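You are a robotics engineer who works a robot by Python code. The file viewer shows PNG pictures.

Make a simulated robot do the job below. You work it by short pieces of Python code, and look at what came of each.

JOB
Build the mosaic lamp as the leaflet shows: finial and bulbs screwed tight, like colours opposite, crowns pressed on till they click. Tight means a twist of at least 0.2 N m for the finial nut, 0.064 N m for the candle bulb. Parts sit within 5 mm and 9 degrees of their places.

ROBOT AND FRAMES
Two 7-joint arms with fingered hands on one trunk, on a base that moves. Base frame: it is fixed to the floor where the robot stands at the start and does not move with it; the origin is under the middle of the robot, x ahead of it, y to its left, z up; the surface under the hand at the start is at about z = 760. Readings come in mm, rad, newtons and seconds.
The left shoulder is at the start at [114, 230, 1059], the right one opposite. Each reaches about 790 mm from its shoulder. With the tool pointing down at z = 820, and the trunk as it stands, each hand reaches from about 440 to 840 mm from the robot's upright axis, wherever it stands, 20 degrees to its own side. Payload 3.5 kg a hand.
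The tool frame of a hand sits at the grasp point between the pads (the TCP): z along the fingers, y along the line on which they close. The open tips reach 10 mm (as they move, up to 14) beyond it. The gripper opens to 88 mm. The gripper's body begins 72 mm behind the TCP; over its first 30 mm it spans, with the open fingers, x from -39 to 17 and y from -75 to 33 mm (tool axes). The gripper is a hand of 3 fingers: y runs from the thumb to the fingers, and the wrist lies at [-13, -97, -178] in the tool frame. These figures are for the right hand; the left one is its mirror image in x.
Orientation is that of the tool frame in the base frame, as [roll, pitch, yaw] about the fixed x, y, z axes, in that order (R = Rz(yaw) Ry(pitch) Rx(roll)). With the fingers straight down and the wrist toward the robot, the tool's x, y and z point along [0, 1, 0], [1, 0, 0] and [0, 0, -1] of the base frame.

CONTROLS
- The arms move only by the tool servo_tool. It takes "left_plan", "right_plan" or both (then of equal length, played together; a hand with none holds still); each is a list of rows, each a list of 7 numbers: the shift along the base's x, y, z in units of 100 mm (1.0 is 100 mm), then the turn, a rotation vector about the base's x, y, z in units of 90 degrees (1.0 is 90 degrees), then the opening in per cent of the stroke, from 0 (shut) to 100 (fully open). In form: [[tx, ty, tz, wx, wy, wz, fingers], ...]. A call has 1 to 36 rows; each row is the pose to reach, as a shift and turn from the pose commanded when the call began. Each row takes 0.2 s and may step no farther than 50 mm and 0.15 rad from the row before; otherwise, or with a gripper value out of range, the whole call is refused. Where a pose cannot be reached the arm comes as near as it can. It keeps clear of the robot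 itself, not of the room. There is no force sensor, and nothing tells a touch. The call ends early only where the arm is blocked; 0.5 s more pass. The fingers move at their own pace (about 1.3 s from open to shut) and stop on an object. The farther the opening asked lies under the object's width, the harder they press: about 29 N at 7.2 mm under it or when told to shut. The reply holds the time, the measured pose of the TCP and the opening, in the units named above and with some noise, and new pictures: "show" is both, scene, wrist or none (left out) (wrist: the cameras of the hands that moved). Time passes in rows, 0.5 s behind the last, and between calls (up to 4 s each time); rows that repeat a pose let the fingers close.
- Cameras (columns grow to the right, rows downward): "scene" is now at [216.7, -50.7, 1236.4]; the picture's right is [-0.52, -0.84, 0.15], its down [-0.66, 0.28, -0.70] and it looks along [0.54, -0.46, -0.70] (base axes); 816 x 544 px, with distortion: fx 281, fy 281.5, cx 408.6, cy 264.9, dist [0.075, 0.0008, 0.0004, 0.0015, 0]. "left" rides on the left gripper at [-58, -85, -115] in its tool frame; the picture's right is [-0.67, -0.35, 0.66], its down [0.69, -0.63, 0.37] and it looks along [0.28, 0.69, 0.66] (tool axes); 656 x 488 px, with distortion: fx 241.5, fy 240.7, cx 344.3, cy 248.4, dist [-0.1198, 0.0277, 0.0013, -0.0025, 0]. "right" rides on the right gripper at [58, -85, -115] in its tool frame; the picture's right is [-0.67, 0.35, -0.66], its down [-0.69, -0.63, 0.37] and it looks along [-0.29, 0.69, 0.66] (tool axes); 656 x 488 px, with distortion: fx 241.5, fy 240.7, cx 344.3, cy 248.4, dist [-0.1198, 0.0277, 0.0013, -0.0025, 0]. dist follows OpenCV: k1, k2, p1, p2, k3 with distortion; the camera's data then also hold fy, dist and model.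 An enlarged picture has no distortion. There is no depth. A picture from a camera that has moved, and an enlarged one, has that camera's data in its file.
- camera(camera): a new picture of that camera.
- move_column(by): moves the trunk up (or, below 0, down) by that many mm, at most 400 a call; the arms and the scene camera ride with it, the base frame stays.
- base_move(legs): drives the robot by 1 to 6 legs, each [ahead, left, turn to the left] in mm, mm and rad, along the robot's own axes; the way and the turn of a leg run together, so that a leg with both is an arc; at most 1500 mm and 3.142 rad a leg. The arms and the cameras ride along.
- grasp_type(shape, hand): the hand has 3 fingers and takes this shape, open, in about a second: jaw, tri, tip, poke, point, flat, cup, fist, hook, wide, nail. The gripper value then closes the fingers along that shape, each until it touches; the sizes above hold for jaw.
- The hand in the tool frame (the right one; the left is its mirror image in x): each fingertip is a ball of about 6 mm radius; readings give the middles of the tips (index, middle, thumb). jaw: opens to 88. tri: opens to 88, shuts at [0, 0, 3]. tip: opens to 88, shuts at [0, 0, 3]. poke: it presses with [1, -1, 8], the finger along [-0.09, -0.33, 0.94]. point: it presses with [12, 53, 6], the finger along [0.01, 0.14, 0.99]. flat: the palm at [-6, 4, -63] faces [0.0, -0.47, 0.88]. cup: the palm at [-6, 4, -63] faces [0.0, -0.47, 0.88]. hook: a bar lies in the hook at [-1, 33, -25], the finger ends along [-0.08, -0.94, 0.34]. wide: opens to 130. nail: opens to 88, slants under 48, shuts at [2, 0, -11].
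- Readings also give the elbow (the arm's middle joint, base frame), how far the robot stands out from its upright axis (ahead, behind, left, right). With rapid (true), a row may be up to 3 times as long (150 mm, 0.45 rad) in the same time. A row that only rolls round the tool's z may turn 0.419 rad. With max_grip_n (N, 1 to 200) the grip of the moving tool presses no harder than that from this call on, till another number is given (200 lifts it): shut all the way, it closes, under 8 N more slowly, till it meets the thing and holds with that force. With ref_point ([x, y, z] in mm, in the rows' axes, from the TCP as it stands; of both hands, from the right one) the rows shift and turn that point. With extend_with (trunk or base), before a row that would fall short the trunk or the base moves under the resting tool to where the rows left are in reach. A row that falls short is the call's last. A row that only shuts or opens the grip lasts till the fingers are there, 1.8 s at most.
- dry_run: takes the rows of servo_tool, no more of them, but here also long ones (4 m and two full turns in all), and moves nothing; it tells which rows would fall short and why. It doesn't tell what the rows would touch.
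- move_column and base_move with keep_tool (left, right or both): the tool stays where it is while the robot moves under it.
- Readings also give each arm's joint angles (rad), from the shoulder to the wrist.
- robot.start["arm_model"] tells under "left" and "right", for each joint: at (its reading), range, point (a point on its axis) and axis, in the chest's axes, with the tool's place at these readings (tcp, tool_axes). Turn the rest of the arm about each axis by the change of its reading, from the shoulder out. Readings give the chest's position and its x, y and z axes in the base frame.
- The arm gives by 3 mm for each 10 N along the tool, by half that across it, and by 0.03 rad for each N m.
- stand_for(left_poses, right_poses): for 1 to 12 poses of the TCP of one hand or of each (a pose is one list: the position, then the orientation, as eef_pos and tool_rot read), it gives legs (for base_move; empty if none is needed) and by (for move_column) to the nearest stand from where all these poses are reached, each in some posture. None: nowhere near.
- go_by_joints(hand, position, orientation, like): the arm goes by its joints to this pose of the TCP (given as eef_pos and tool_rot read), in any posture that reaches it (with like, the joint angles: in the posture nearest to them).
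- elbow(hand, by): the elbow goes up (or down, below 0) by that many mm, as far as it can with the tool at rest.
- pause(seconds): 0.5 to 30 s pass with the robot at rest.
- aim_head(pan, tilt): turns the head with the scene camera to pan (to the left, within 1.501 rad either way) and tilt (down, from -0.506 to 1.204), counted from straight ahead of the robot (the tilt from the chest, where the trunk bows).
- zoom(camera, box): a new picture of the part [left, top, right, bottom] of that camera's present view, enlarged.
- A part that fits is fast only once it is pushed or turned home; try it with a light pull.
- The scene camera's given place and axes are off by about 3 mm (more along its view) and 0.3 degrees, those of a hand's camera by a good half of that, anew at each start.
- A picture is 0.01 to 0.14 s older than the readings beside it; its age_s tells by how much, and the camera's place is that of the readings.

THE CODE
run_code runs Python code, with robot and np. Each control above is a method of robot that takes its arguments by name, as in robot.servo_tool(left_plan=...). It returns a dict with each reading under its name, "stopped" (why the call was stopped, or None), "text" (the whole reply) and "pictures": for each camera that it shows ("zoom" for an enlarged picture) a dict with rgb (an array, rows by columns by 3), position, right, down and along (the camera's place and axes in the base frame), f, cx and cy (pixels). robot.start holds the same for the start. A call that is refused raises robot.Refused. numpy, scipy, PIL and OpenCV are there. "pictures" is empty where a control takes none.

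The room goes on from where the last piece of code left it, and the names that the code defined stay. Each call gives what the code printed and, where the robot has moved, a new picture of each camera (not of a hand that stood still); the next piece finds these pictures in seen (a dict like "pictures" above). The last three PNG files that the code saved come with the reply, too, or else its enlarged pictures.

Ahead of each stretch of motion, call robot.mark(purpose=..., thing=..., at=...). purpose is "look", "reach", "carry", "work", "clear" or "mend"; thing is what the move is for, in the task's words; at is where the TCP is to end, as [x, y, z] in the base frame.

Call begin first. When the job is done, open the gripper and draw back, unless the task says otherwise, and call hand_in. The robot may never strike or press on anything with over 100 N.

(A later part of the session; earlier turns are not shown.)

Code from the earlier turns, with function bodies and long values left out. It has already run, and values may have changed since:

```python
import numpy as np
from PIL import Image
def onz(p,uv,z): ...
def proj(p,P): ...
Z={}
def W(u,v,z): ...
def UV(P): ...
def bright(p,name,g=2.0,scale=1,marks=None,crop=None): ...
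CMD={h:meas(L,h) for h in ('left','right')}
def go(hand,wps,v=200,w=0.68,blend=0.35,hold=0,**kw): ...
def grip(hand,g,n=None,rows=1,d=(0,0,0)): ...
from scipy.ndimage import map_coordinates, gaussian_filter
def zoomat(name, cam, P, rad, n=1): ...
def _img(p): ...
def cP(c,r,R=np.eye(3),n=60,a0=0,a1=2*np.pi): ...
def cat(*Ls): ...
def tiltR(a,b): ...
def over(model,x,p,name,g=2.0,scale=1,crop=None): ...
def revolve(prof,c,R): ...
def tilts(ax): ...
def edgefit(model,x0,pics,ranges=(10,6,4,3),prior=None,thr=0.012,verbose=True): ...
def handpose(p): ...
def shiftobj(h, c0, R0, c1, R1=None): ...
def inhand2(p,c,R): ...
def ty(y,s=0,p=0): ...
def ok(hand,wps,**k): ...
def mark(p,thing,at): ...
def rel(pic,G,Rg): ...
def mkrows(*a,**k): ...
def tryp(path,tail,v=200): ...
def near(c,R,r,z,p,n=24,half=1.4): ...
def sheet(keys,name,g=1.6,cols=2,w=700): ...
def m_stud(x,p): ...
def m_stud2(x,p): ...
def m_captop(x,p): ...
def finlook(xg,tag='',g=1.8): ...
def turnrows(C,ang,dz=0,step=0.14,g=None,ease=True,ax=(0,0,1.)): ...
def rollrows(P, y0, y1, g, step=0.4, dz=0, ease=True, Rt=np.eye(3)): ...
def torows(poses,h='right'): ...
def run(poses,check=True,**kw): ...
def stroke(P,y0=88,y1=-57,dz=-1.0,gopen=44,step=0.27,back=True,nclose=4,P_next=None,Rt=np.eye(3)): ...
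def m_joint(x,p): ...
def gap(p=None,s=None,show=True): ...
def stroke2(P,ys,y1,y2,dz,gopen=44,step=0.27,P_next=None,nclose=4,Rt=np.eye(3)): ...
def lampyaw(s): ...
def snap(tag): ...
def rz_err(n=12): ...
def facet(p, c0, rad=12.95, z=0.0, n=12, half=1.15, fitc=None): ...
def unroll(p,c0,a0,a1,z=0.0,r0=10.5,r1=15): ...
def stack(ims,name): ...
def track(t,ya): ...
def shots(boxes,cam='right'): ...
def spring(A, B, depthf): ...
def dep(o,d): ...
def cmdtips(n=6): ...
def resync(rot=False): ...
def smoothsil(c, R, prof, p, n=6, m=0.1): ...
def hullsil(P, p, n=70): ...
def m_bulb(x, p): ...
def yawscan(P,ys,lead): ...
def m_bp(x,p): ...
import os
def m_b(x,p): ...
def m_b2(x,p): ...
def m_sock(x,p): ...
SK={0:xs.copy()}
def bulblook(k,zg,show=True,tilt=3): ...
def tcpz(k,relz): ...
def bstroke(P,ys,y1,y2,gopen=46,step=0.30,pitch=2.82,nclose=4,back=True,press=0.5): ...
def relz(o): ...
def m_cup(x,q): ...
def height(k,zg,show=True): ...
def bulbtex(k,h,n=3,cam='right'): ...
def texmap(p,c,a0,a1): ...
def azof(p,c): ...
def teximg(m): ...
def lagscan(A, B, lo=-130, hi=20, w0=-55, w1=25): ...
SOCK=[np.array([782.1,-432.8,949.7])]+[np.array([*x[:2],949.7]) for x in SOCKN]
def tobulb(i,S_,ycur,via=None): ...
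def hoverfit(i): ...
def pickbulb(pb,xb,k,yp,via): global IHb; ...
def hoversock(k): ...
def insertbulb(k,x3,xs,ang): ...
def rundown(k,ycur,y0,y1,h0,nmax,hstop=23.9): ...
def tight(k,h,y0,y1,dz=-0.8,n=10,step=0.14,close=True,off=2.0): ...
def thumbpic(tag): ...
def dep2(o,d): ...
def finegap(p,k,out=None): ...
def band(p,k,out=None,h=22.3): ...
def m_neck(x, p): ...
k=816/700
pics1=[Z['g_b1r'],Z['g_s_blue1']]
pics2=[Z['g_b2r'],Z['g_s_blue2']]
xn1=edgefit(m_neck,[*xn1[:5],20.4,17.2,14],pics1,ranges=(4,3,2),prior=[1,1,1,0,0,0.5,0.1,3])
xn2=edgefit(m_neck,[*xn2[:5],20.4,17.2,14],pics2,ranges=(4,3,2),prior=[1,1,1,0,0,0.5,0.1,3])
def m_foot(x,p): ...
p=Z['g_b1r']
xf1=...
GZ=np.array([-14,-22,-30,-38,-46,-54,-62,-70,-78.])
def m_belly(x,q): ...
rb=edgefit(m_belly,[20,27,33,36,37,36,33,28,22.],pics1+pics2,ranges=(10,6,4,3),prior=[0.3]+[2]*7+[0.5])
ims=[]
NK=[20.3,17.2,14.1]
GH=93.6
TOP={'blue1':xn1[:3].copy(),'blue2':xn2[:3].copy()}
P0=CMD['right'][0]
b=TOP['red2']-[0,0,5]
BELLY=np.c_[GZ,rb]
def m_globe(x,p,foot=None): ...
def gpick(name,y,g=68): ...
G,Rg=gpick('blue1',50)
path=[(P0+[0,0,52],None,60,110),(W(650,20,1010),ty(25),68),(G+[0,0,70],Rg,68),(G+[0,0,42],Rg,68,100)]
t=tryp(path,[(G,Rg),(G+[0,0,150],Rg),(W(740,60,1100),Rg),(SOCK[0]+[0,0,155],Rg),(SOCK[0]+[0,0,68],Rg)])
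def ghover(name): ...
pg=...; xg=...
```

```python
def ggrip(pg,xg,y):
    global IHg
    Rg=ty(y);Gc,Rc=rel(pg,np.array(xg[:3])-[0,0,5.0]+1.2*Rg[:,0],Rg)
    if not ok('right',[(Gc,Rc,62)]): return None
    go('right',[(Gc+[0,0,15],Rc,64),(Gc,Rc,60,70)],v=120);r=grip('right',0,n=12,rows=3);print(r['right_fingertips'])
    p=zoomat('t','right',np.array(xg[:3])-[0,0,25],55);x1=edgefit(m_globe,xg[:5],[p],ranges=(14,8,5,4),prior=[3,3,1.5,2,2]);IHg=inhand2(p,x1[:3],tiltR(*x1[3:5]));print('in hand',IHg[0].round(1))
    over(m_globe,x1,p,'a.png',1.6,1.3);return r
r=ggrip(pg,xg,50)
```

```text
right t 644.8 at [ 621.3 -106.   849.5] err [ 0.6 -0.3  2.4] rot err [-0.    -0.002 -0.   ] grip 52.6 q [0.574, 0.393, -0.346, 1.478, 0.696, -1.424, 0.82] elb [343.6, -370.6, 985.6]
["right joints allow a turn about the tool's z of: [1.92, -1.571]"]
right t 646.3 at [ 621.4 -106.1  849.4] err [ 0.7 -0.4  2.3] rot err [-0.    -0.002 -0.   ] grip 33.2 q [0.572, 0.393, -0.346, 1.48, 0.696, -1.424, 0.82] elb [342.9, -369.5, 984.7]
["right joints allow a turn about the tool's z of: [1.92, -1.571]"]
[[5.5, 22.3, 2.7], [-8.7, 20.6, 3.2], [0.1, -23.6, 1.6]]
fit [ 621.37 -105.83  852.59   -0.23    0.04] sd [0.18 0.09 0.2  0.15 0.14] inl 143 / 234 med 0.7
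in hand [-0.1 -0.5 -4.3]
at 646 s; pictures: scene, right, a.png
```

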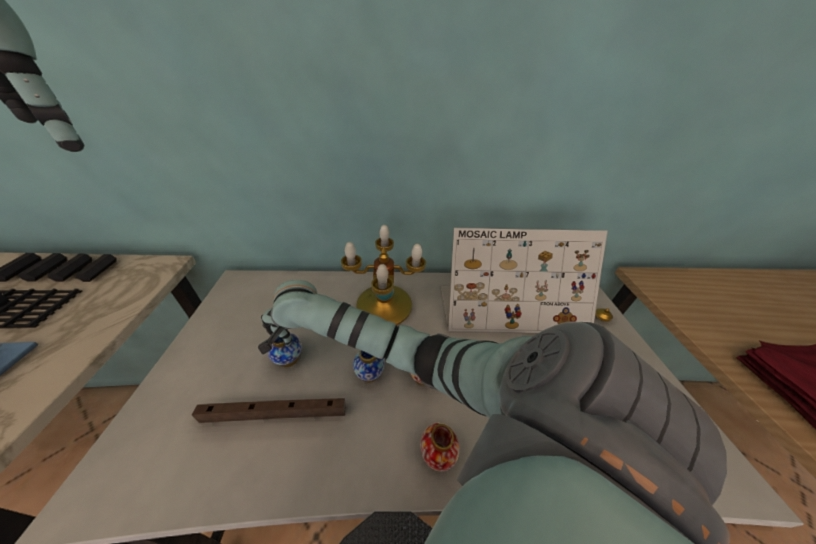

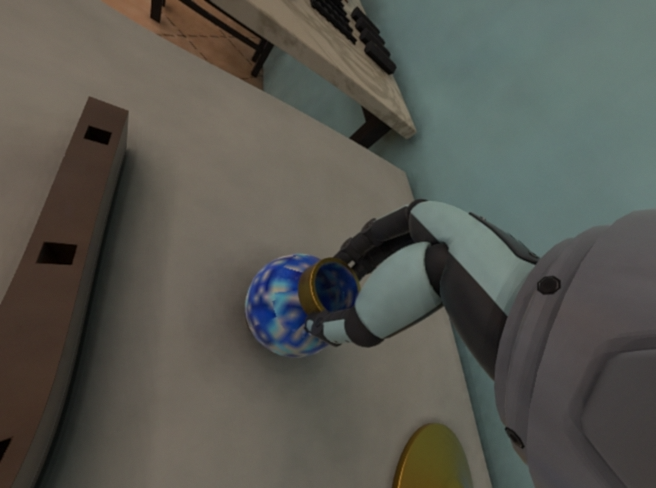

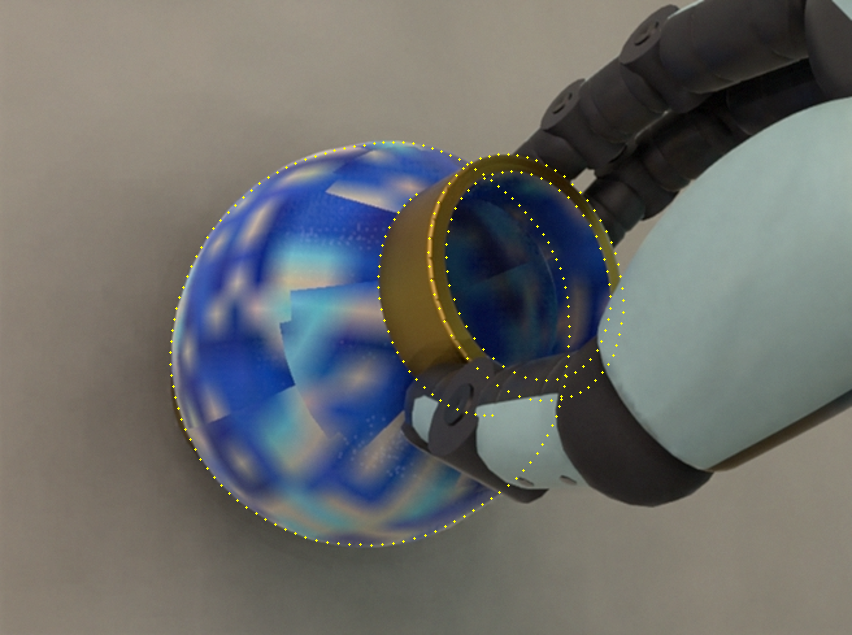

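```python
CUP={0:np.array([781.6,-432.6,950.]),1:np.array([733.2,-315.3,950.2]),2:np.array([615.6,-363.0,950.6]),3:np.array([662.3,-480.4,950.3])}
def gcarry(k,y,via,zh=1098):
    Pc,Rc=CMD['right'];Rp=ty(y);H=np.array([*CUP[k][:2],zh])-Rp@np.array([IHg[0][0],IHg[0][1],0])
    path=[(Pc+[0,0,25],None,None,80)]+via+[(H+[0,0,10],Rp,None),(H,Rp,None,80)]
    t=tryp(path,[(H-[0,0,80],Rp)]);print(t)
    if 'every row' not in t[2]: return None
    mark('carry','globe',H-[0,0,78]);r=go('right',path,v=200,blend=0.5);print(r['right_fingertips']);return r
def m_cupo(x,q):
    c=np.array(x[:3]);I=np.eye(3);return cat(near(c,I,27.8,-9.28,q,40,1.7),near(c,I,24.85,-9.28,q,30,1.5),near(c,I,27.8,-22.5,q,30,1.3))
def glook(k,rad=75,show=True):
    P_,R_=CMD['right'];c0=P_+R_@IHg[0];mid=(c0+CUP[k]-[0,0,20])/2
    p=zoomat('rg','right',c0-[0,0,40],60);s=zoomat('sg','scene',mid,rad)
    P_,R_=handpose(p);c0=P_+R_@IHg[0];t0=tilts((R_@IHg[1])[:,2])
    xh_=edgefit(m_globe,[*c0,*t0],[p],ranges=(14,8,5,4),prior=[3,3,1.5,3,3]);print('in hand',inhand2(p,xh_[:3],tiltR(*xh_[3:5]))[0].round(1))
    x=edgefit(m_globe,xh_,[p,s],ranges=(8,6,4,3),prior=[2,2,1.5,2,2]);xs_=edgefit(m_globe,x,[s],ranges=(6,4,3),prior=[2,2,0.3,1,1])
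    xc=edgefit(m_cupo,CUP[k],[s],ranges=(8,5,3),prior=[2,2,0.1])
    for nm,a in (('hand',xh_),('both',x),('scene',xs_)): print(nm,'foot',(a[:3]+tiltR(*a[3:5])@[0,0,-GH]).round(1),'- cup',(a[:3]+tiltR(*a[3:5])@[0,0,-GH]-xc).round(1))
    if show: over(m_globe,x,p,'a.png',1.6,1.2);bright(s,'b.png',1.6,1.8,marks=[(m_globe(xs_,s)[0],'yellow'),(m_cupo(xc,s)[0],'cyan')],crop=(200,0,620,542))
    return x,xs_,xc
r=gcarry(0,50,[(W(635,122,990),None,None),(W(735,70,1106),None,None)])
if r: x,xs_,xc=glook(0)
```

```text
(17, 18, 'every row is in reach')
right t 650.9 at [ 783.2 -433.4 1098.5] err [ 1.2 -1.1  0.5] rot err [-0.001 -0.006 -0.   ] grip 32.0 q [0.983, 0.949, 0.23, 0.871, 1.342, -1.798, 0.103] elb [432.3, -464.7, 1167.2]
["right joints allow a turn about the tool's z of: [1.745, -0.349]"]
[[4.7, 21.8, 3.9], [-9.5, 20.6, 3.3], [0.1, -23.6, 1.6]]
fit [ 781.17 -432.84 1102.79   -0.88    0.65] sd [0.18 0.09 0.21 0.15 0.15] inl 142 / 228 med 0.68
in hand [-0.1 -0.5 -3.7]
fit [ 781.02 -432.85 1102.91   -0.92    0.5 ] sd [0.13 0.08 0.12 0.13 0.13] inl 335 / 507 med 0.68
fit [ 781.13 -432.87 1102.85   -1.07    0.21] sd [0.53 0.25 0.27 0.23 0.27] inl 182 / 272 med 0.55
fit [ 781.   -432.05  950.  ] sd [0.3  0.25 0.1 ] inl 55 / 96 med 0.8
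hand foot [ 780.1 -434.3 1009.2] - cup [-0.9 -2.2 59.2]
both foot [ 780.2 -434.4 1009.3] - cup [-0.8 -2.3 59.3]
scene foot [ 780.8 -434.6 1009.3] - cup [-0.2 -2.6 59.3]
at 651 s; pictures: scene, right, a.png, b.png
```

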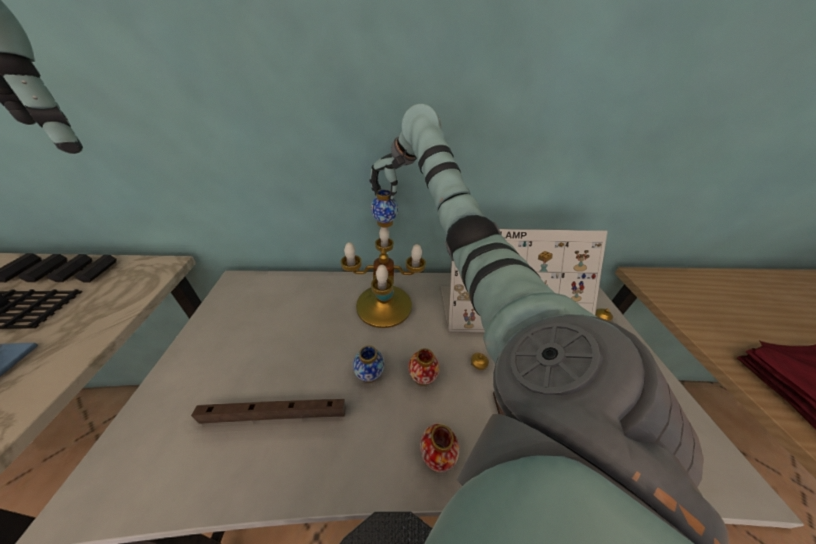

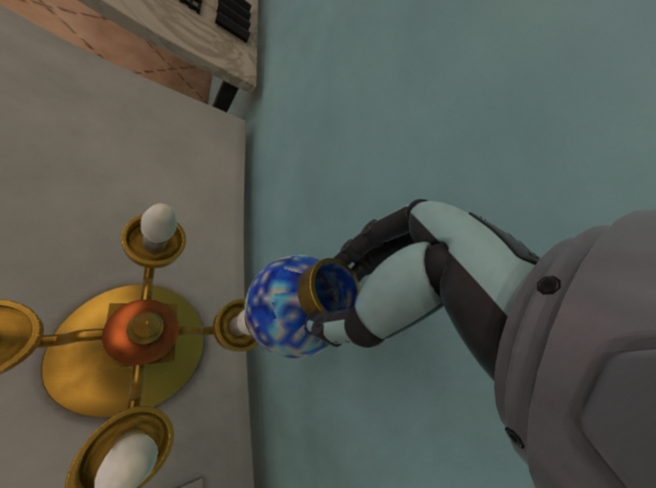

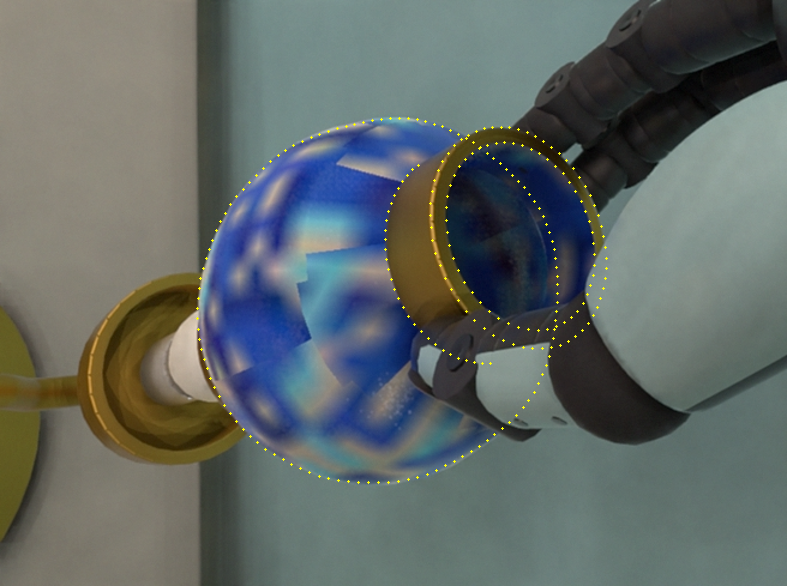

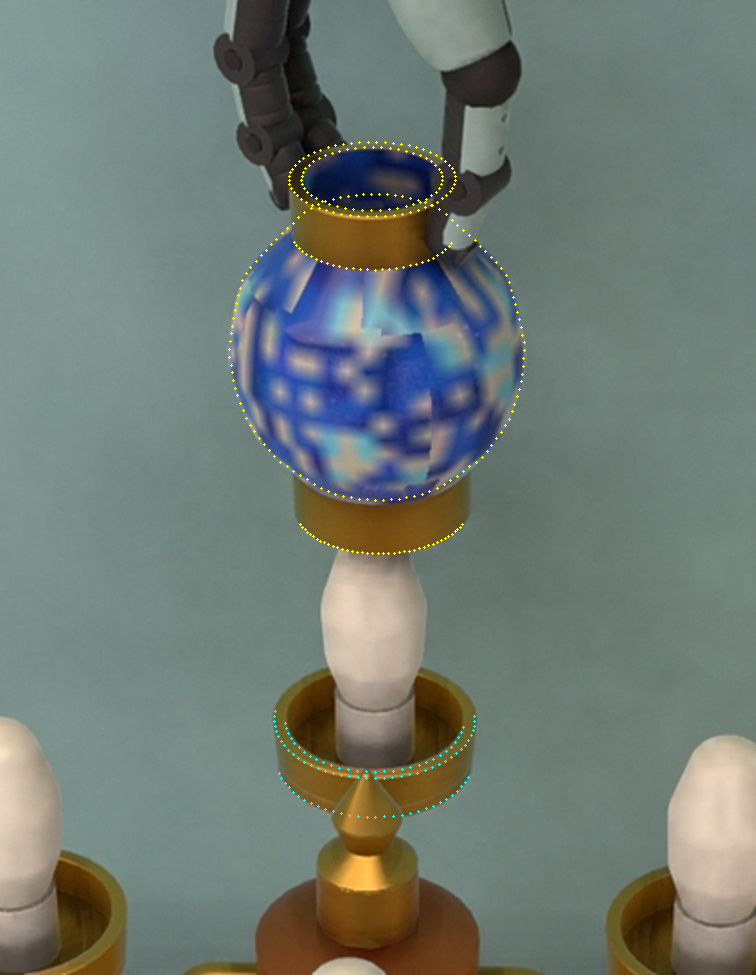

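```python
def glower(k,x,xc,z1):
    R3=tiltR(*x[3:5]);foot=x[:3]+R3@[0,0,-GH];P1,R1=shiftobj('right',foot,R3,np.array([xc[0],xc[1],foot[2]-6]));P2=P1+[0,0,z1-(foot[2]-6)]
    if not ok('right',[(P1,R1,None),(P2,R1,None)]): return None
    return go('right',[(P1,R1,None,35),(P2,R1,None,70)],blend=0.3)
xc0=(xc+CUP[0])/2
r=glower(0,x,xc0,945.0)
if r: x,xs_,xc=glook(0,55)
```

```text
right t 652.8 at [ 780.8 -431.4 1033.9] err [-1.5  0.3  0.2] rot err [-0.003  0.    -0.001] grip 31.9 q [0.855, 0.895, 0.248, 0.887, 1.304, -1.642, 0.012] elb [423.0, -466.2, 1127.4]
["right joints allow a turn about the tool's z of: [1.745, -0.349]"]
fit [ 782.37 -432.45 1036.47   -0.08    0.74] sd [0.2  0.09 0.22 0.16 0.16] inl 130 / 228 med 0.85
in hand [-0.2 -0.2 -3.2]
fit [ 782.48 -432.43 1036.37    0.1     0.8 ] sd [0.15 0.09 0.14 0.14 0.14] inl 302 / 513 med 0.77
fit [ 782.64 -432.23 1036.39    0.32    0.83] sd [0.48 0.24 0.28 0.24 0.28] inl 189 / 284 med 0.55
fit [ 781.42 -432.27  950.  ] sd [0.34 0.24 0.1 ] inl 57 / 96 med 0.87
hand foot [ 781.2 -432.6  942.9] - cup [-0.3 -0.3 -7.1]
both foot [ 781.2 -432.3  942.8] - cup [-0.2 -0.  -7.2]
scene foot [ 781.3 -431.7  942.8] - cup [-0.1  0.6 -7.2]
at 653 s; pictures: scene, right, a.png, b.png
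```

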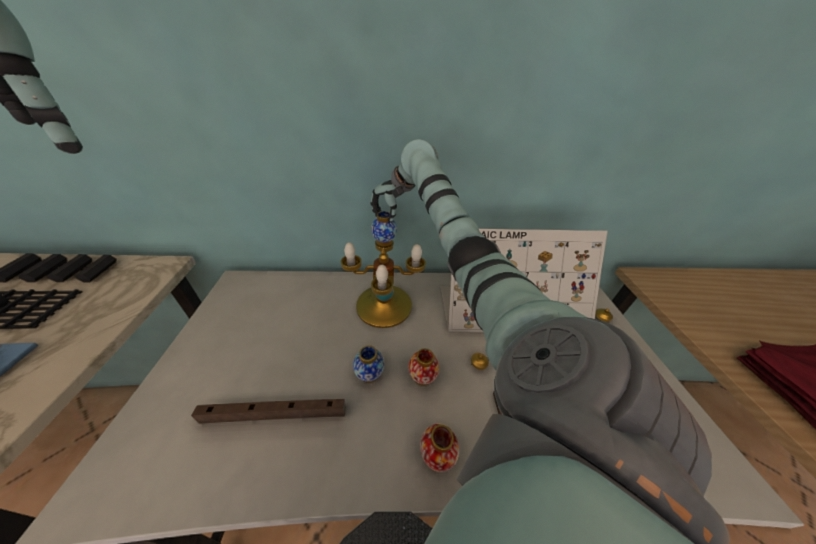

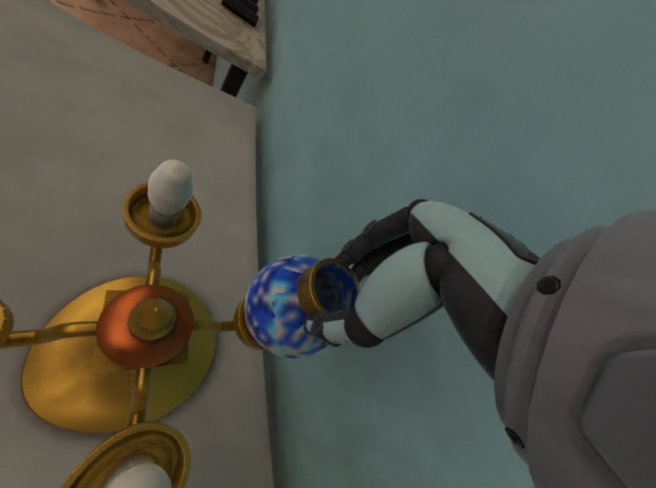

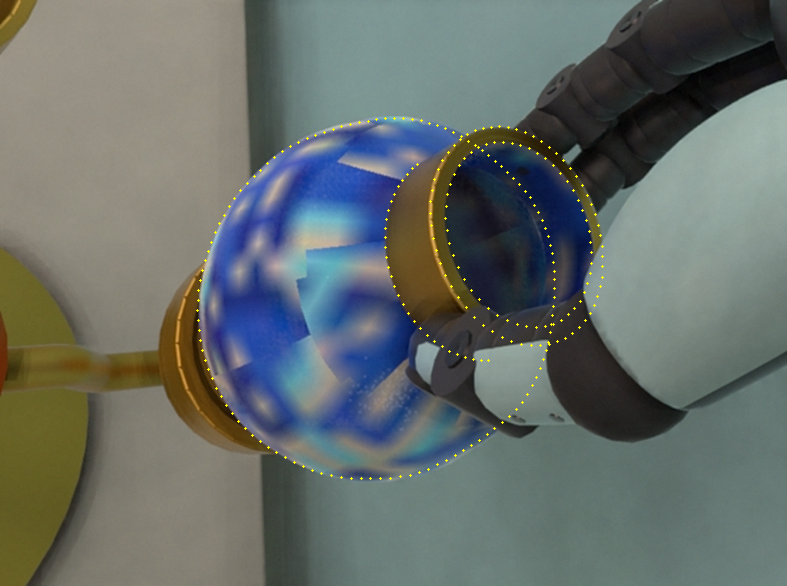

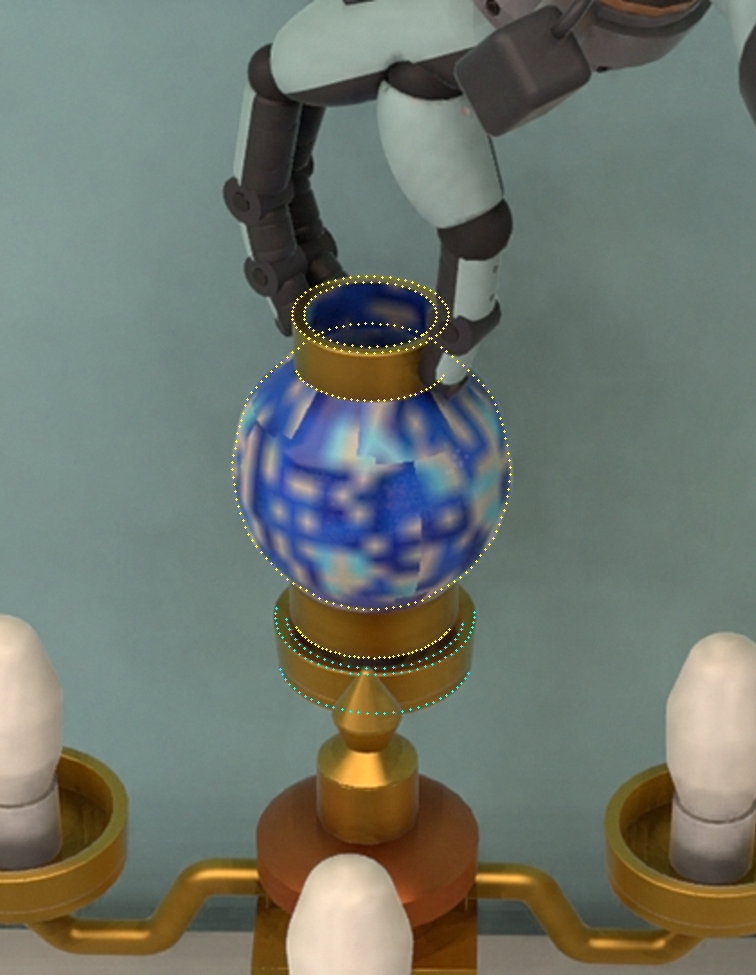

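```python
r=go('right',[(CMD['right'][0]-[0,0,16.5],None,None,25)],blend=0.2)
def m_globe2(x,p): return m_globe(x,p,False)
def gseat(k,show=True):
    c0=CUP[k]+[0,0,-22.5+GH];p=zoomat('rg','right',c0-[0,0,40],60);s=zoomat('sg','scene',c0-[0,0,50],55)
    x=edgefit(m_globe2,[*c0,0,0],[p,s],ranges=(16,10,6,4,3),prior=[2,2,4,2,2]);xs_=edgefit(m_globe2,x,[s],ranges=(6,4,3),prior=[0.5,0.5,2,1,1],verbose=False)
    xc=edgefit(m_cupo,CUP[k],[s],ranges=(8,5,3),prior=[0.5,0.5,2],verbose=False)
    for nm,a in (('both',x),('scene',xs_)): print(nm,'foot - socket top',(a[:3]+tiltR(*a[3:5])@[0,0,-GH]-xc).round(1),'tilt',a[3:].round(1))
    print('cup',xc.round(1),'in hand',inhand2(p,x[:3],tiltR(*x[3:5]))[0].round(1))
    if show: bright(s,'b.png',1.6,1.8,marks=[(m_globe2(xs_,s)[0],'yellow'),(m_cupo(xc,s)[0],'cyan')],crop=(250,60,570,470))
    return x
x=gseat(0)
```

```text
right t 654.1 at [ 780.7 -430.9 1018.3] err [-1.6  0.8  1.1] rot err [-0.004 -0.001 -0.001] grip 32.3 q [0.834, 0.883, 0.248, 0.88, 1.292, -1.602, -0.014] elb [423.9, -466.3, 1122.2]
["right joints allow a turn about the tool's z of: [1.745, -0.349]"]
fit [ 779.85 -432.07 1023.01    0.5     0.57] sd [0.16 0.09 0.16 0.15 0.15] inl 248 / 474 med 0.96
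both foot - socket top [ -2.7   1.1 -20.1] tilt [0.5 0.6]
scene foot - socket top [ -3.5   2.  -19.5] tilt [0.8 1.1]
cup [ 781.6 -432.4  949.5] in hand [-0.3 -0.9 -4.3]
at 654 s; pictures: scene, right, b.png
```

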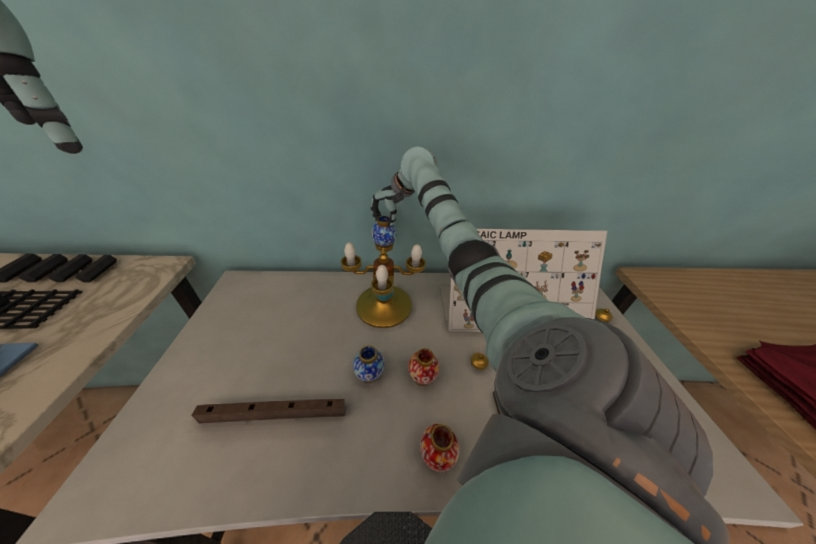

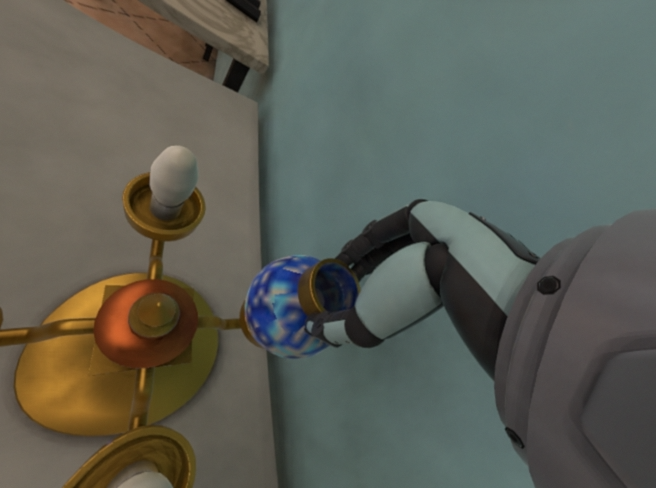

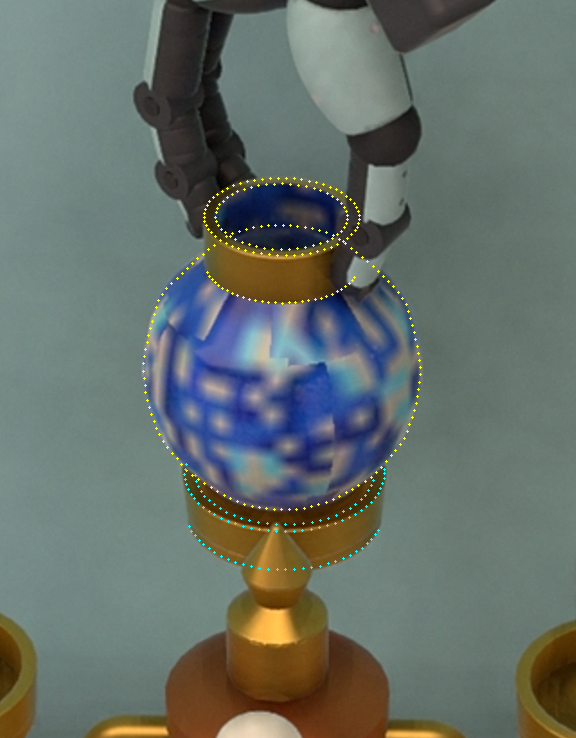

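```python
Pc,Rc=CMD['right']
r=run([(Pc-[0,0,2],Rc,0),(Pc-[0,0,2],Rc,0)]);mark('clear','globe',Pc+[0,0,40])
r=run([(Pc-[0,0,1],Rc,64),(Pc,Rc,64)]);resync();x=gseat(0)
```

```text
right t 654.5 at [ 780.7 -430.6 1017.8] err [-1.6  1.1  2.6] rot err [-0.003 -0.002 -0.002] grip 32.4 q [0.836, 0.881, 0.246, 0.876, 1.288, -1.597, -0.017] elb [423.9, -466.3, 1122.2]
["right joints allow a turn about the tool's z of: [1.745, -0.349]"]
right t 656.1 at [ 783.  -431.4 1017.9] err [0.7 0.3 0.7] rot err [-0.004 -0.001 -0.001] grip 55.6 q [0.834, 0.88, 0.246, 0.878, 1.29, -1.599, -0.016] elb [420.3, -468.4, 1123.7]
["right joints allow a turn about the tool's z of: [1.745, -0.349]"]
resync by [-0.08 -0.04 -0.07] res 0.42
fit [ 780.21 -430.58 1023.53    0.49    0.23] sd [0.16 0.09 0.17 0.15 0.15] inl 243 / 463 med 0.96
both foot - socket top [ -1.8   2.5 -19.6] tilt [0.5 0.2]
scene foot - socket top [ -3.7   2.3 -19.4] tilt [0.7 1.2]
cup [ 781.7 -432.3  949.5] in hand [-0.5 -1.6 -6.4]
at 656 s; pictures: scene, right, b.png
```

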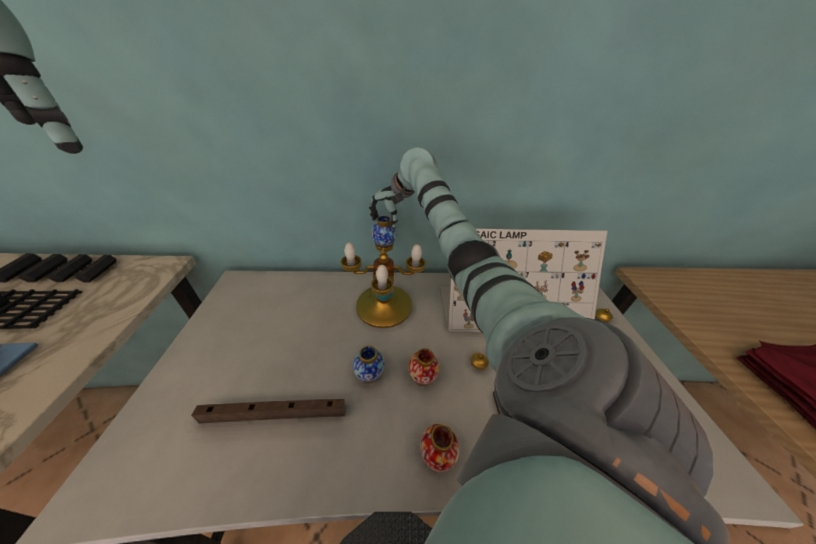

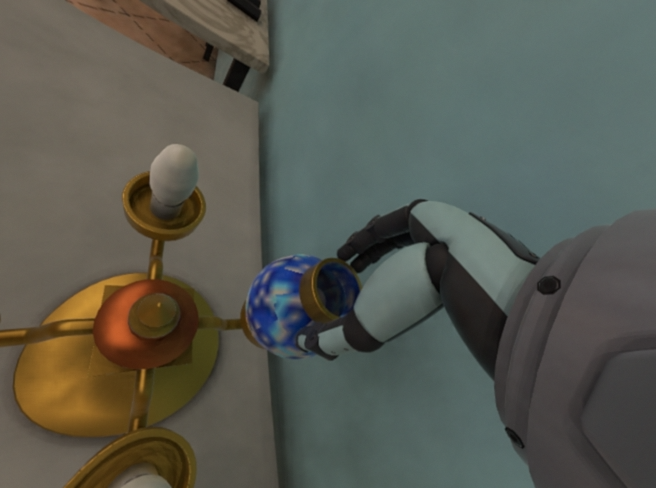

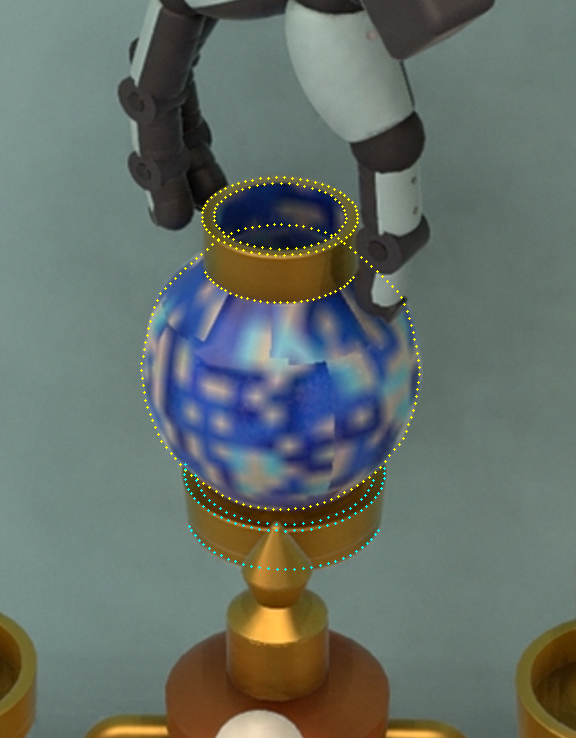

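```python
p=Z['thk'];xs=edgefit(m_cup,SK[2],[p],ranges=(20,12,8,5,3),prior=[3,3,0,0,0]);zf=edgefit(lambda x,q:near(xs[:3],np.eye(3),11,x[0],q,30,1.2),[-20.5],[p],ranges=(20,12,6,4),prior=[3])
GT={0:np.array([780.3,-431.4,1023.3])}
G,Rg=gpick('red1',70);P0=CMD['right'][0]
path=[(P0+[0,0,36],None,64,110),(W(720,-190,1050),ty(60),68),(W(570,-205,950),Rg,68),(G+[0,0,60],Rg,68),(G+[0,0,42],Rg,68,100)]
t=tryp(path,[(G,Rg),(G+[0,0,100],Rg),(W(600,-150,1050),Rg),(W(700,-50,1108),Rg),(CUP[1]+[0,0,155],Rg),(CUP[1]+[0,0,68],Rg)]);print(t)
if 'every row' in t[2] and abs(zf[0]+19.7)<1.5:
    mark('reach','globe',G);r=go('right',path,v=220);pg,xg=ghover('red1')
```

```text
fit [ 615.09 -362.89  950.8     0.01   -0.2 ] sd [0.06 0.06] inl 59 / 110 med 0.88
fit [-20.41] sd [0.14] inl 26 / 30 med 0.26
(15, 21, 'every row is in reach')
right t 660.0 at [ 437.5 -400.2  889.1] err [ 0.9  1.5 -1. ] rot err [ 0.002  0.004 -0.001] grip 57.6 q [-0.255, 0.337, 0.574, 2.248, 1.552, -1.913, 0.023] elb [120.0, -499.6, 949.0]
["right joints allow a turn about the tool's z of: [1.047, -4.363]"]
fit [ 438.13 -402.82  852.8     0.      0.     20.3    17.2    14.1 ] sd [0.23 0.1  0.39] inl 117 / 135 med 0.26
at 660 s; pictures: scene, right, a.png
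```

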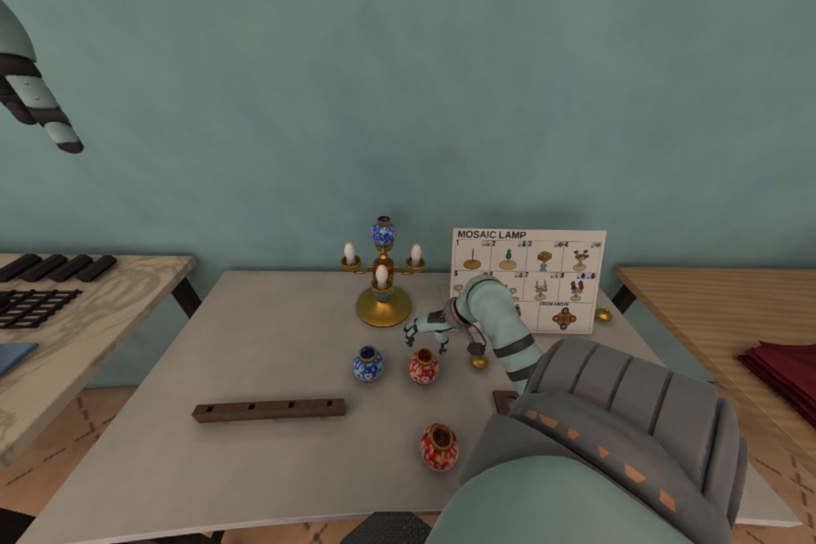

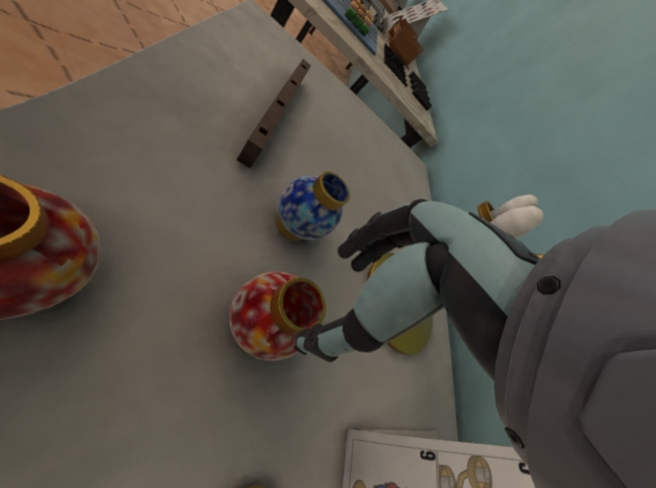

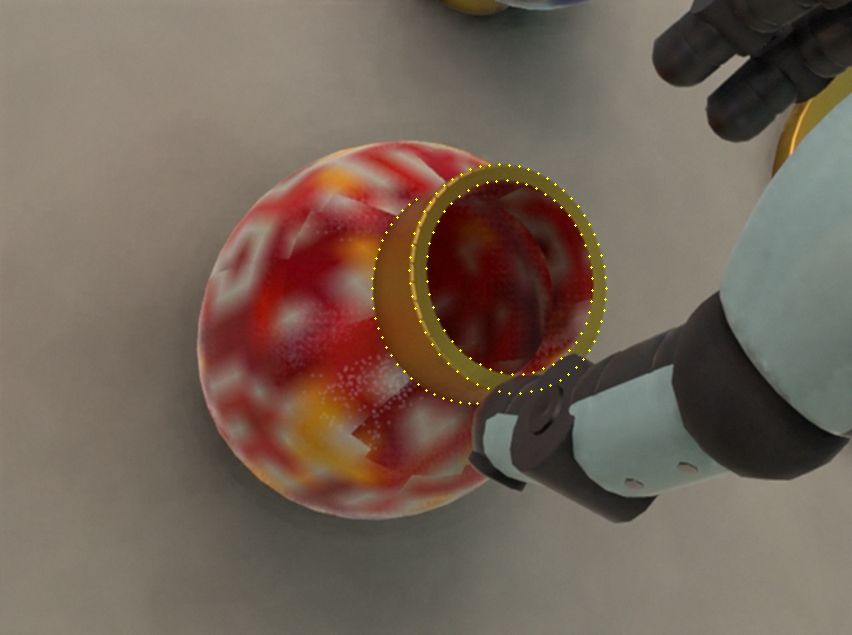

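```python
r=ggrip(pg,xg,70)
if r and 28<r['right_grip_width']<40 and np.abs(IHg[0]-[-1,0,-5]).max()<3:
    r=gcarry(1,70,[(W(565,-198,965),None,None),(W(620,-115,1096),None,None),(W(700,-55,1110),None,None)])
    if r: x,xs_,xc=glook(1)
```

```text
right t 661.1 at [ 436.6 -402.4  846.1] err [ 0.2  0.2 -1.9] rot err [-0.004  0.001  0.003] grip 52.0 q [-0.257, 0.225, 0.572, 2.161, 1.438, -1.834, -0.169] elb [108.5, -471.8, 937.9]
["right joints allow a turn about the tool's z of: [0.698, -4.363]"]
right t 662.8 at [ 436.6 -402.4  846.3] err [ 0.2  0.2 -1.7] rot err [-0.004  0.001  0.003] grip 34.0 q [-0.257, 0.225, 0.571, 2.161, 1.438, -1.834, -0.168] elb [108.5, -471.8, 937.9]
["right joints allow a turn about the tool's z of: [0.698, -4.363]"]
[[5.1, 22.6, 3.3], [-10.0, 22.1, 2.3], [0.2, -24.5, 1.3]]
fit [ 438.67 -401.71  852.05   -4.36    0.14] sd [0.2  0.1  0.22 0.15 0.18] inl 101 / 224 med 1.21
in hand [ 0.9  3.  -3. ]
(16, 17, 'every row is in reach')
right t 667.3 at [ 731.5 -317.6 1098.6] err [-0.4  0.5  0.6] rot err [ 0.002 -0.005 -0.002] grip 31.9 q [0.904, 0.887, 0.082, 1.196, 1.642, -1.929, 0.201] elb [430.1, -452.9, 1133.7]
["right joints allow a turn about the tool's z of: [2.443, -0.698]"]
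[[6.1, 21.6, 3.8], [-8.5, 20.8, 3.4], [-0.3, -23.8, 3.5]]
fit [ 733.68 -313.08 1100.31   -4.48    0.07] sd [0.22 0.12 0.25 0.18 0.19] inl 78 / 217 med 1.57
in hand [ 1.   3.7 -1.9]
fit [ 732.89 -313.28 1101.39   -4.68   -0.39] sd [0.17 0.1  0.15 0.16 0.17] inl 196 / 473 med 1.25
fit [ 733.84 -314.7  1101.38   -3.51   -0.41] sd [0.52 0.25 0.28 0.28 0.29] inl 129 / 271 med 1.06
fit [ 732.98 -315.34  950.2 ] sd [0.26 0.21 0.1 ] inl 60 / 99 med 0.63
hand foot [ 733.6 -320.4 1007. ] - cup [ 0.6 -5.  56.8]
both foot [ 733.5 -320.9 1008.1] - cup [ 0.5 -5.6 57.9]
scene foot [ 734.5 -320.4 1008. ] - cup [ 1.5 -5.1 57.8]
at 667 s; pictures: scene, right, a.png, b.png
```

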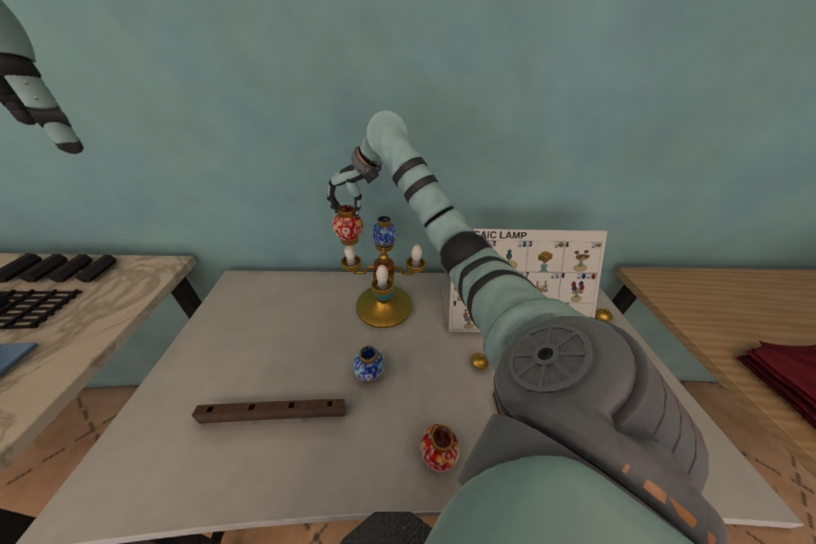

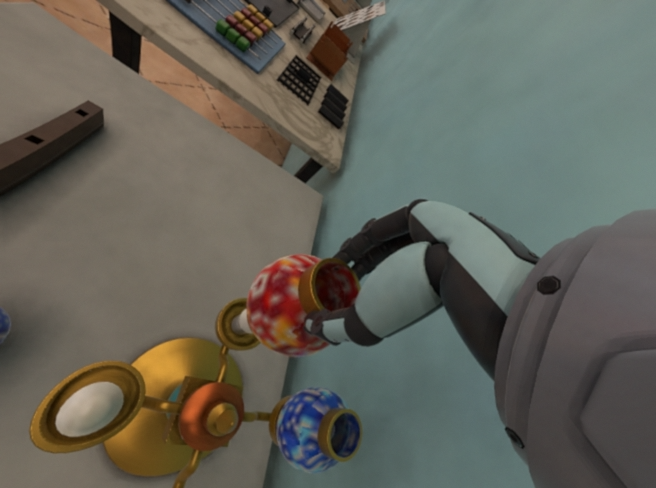

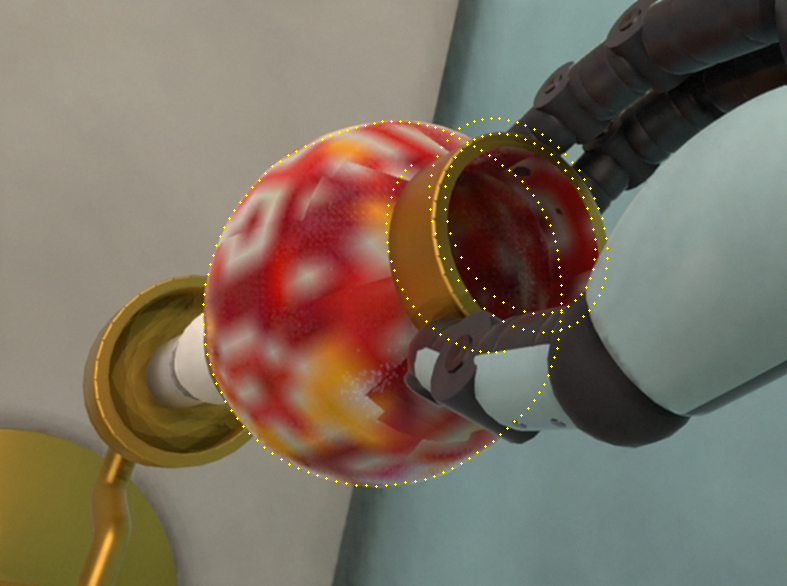

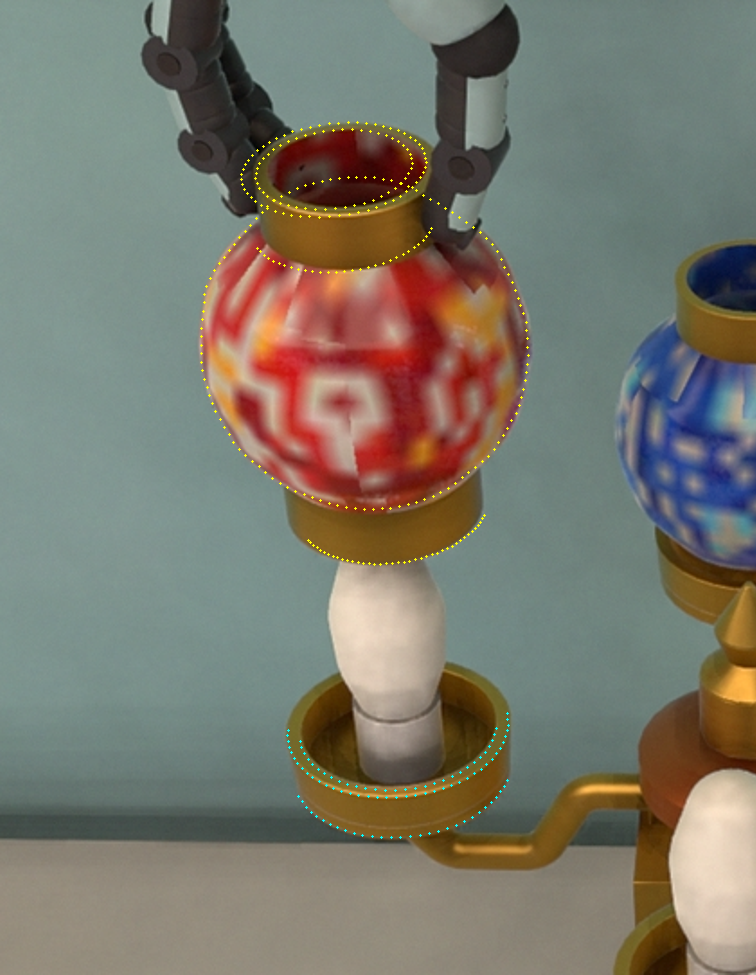

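```python
def score(model,x,pics):
    tot=0;n=0
    for p in pics:
        P,Tn=model(x,p);uv=proj(p,P);t=proj(p,P+0.05*Tn)-uv;t/=np.linalg.norm(t,axis=1)[:,None]+1e-12;nn=np.c_[-t[:,1],t[:,0]];G=_img(p)
        g=np.sqrt(sum((map_coordinates(G[k],[(uv+nn)[:,1],(uv+nn)[:,0]],order=1,mode='nearest')-map_coordinates(G[k],[(uv-nn)[:,1],(uv-nn)[:,0]],order=1,mode='nearest'))**2 for k in range(3)))
        tot+=np.minimum(g,0.15).sum();n+=len(g)
    return tot/n
def multifit(model,x0,pics,prior,ranges=(8,5,4,3),d=2.0,dz=0):
    best=None
    for o in [(0,0,0),(d,0,0),(-d,0,0),(0,d,0),(0,-d,0)]+([(0,0,dz),(0,0,-dz)] if dz else []):
        x=np.array(x0,float);x[:3]+=o;x=edgefit(model,x,pics,ranges=ranges,prior=prior,verbose=False);sc=score(model,x,pics)
        if best is None or sc>best[0]: best=(sc,x)
    print('fit',best[1].round(2),'score',round(best[0],3));return best[1]
def glook(k,rad=75,show=True):
    P_,R_=CMD['right'];c0=P_+R_@[-0.7,-0.3,-4.5];mid=(c0+CUP[k]-[0,0,20])/2
    p=zoomat('rg','right',c0-[0,0,40],60);s=zoomat('sg','scene',mid,rad)
    P_,R_=handpose(p);c0=P_+R_@[-0.7,-0.3,-4.5]
    xh_=multifit(m_globe,[*c0,0,0],[p],[3,3,1.5,2,2],dz=2);print('in hand',inhand2(p,xh_[:3],tiltR(*xh_[3:5]))[0].round(1))
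    x=edgefit(m_globe,xh_,[p,s],ranges=(6,4,3),prior=[2,2,1.5,2,2]);xs_=multifit(m_globe,x,[s],[2,2,0.3,1,1],ranges=(5,4,3),d=1.5)
    xc=edgefit(m_cupo,CUP[k],[s],ranges=(8,5,3),prior=[2,2,0.1])
    for nm,a in (('hand',xh_),('both',x),('scene',xs_)): print(nm,'foot',(a[:3]+tiltR(*a[3:5])@[0,0,-GH]).round(1),'- cup',(a[:3]+tiltR(*a[3:5])@[0,0,-GH]-xc).round(1))
    if show: over(m_globe,x,p,'a.png',1.6,1.2);bright(s,'b.png',1.6,1.8,marks=[(m_globe(xs_,s)[0],'yellow'),(m_cupo(xc,s)[0],'cyan')],crop=(200,0,620,542))
    return x,xs_,xc
x,xs_,xc=glook(1)
```

```text
fit [ 732.73 -316.57 1101.37    0.14   -0.93] score 0.116
in hand [-0.7  0.4 -3. ]
fit [ 732.01 -316.97 1102.25   -0.43   -1.06] sd [0.13 0.1  0.13 0.15 0.13] inl 312 / 489 med 0.73
fit [ 732.14 -317.16 1102.18   -0.66   -1.21] score 0.138
fit [ 732.97 -315.4   950.2 ] sd [0.26 0.22 0.1 ] inl 58 / 99 med 0.7
hand foot [ 734.2 -316.3 1007.8] - cup [ 1.3 -0.9 57.6]
both foot [ 733.7 -317.7 1008.7] - cup [ 0.8 -2.3 58.5]
scene foot [ 734.1 -318.2 1008.6] - cup [ 1.2 -2.8 58.4]
at 667 s; pictures: a.png, b.png
```

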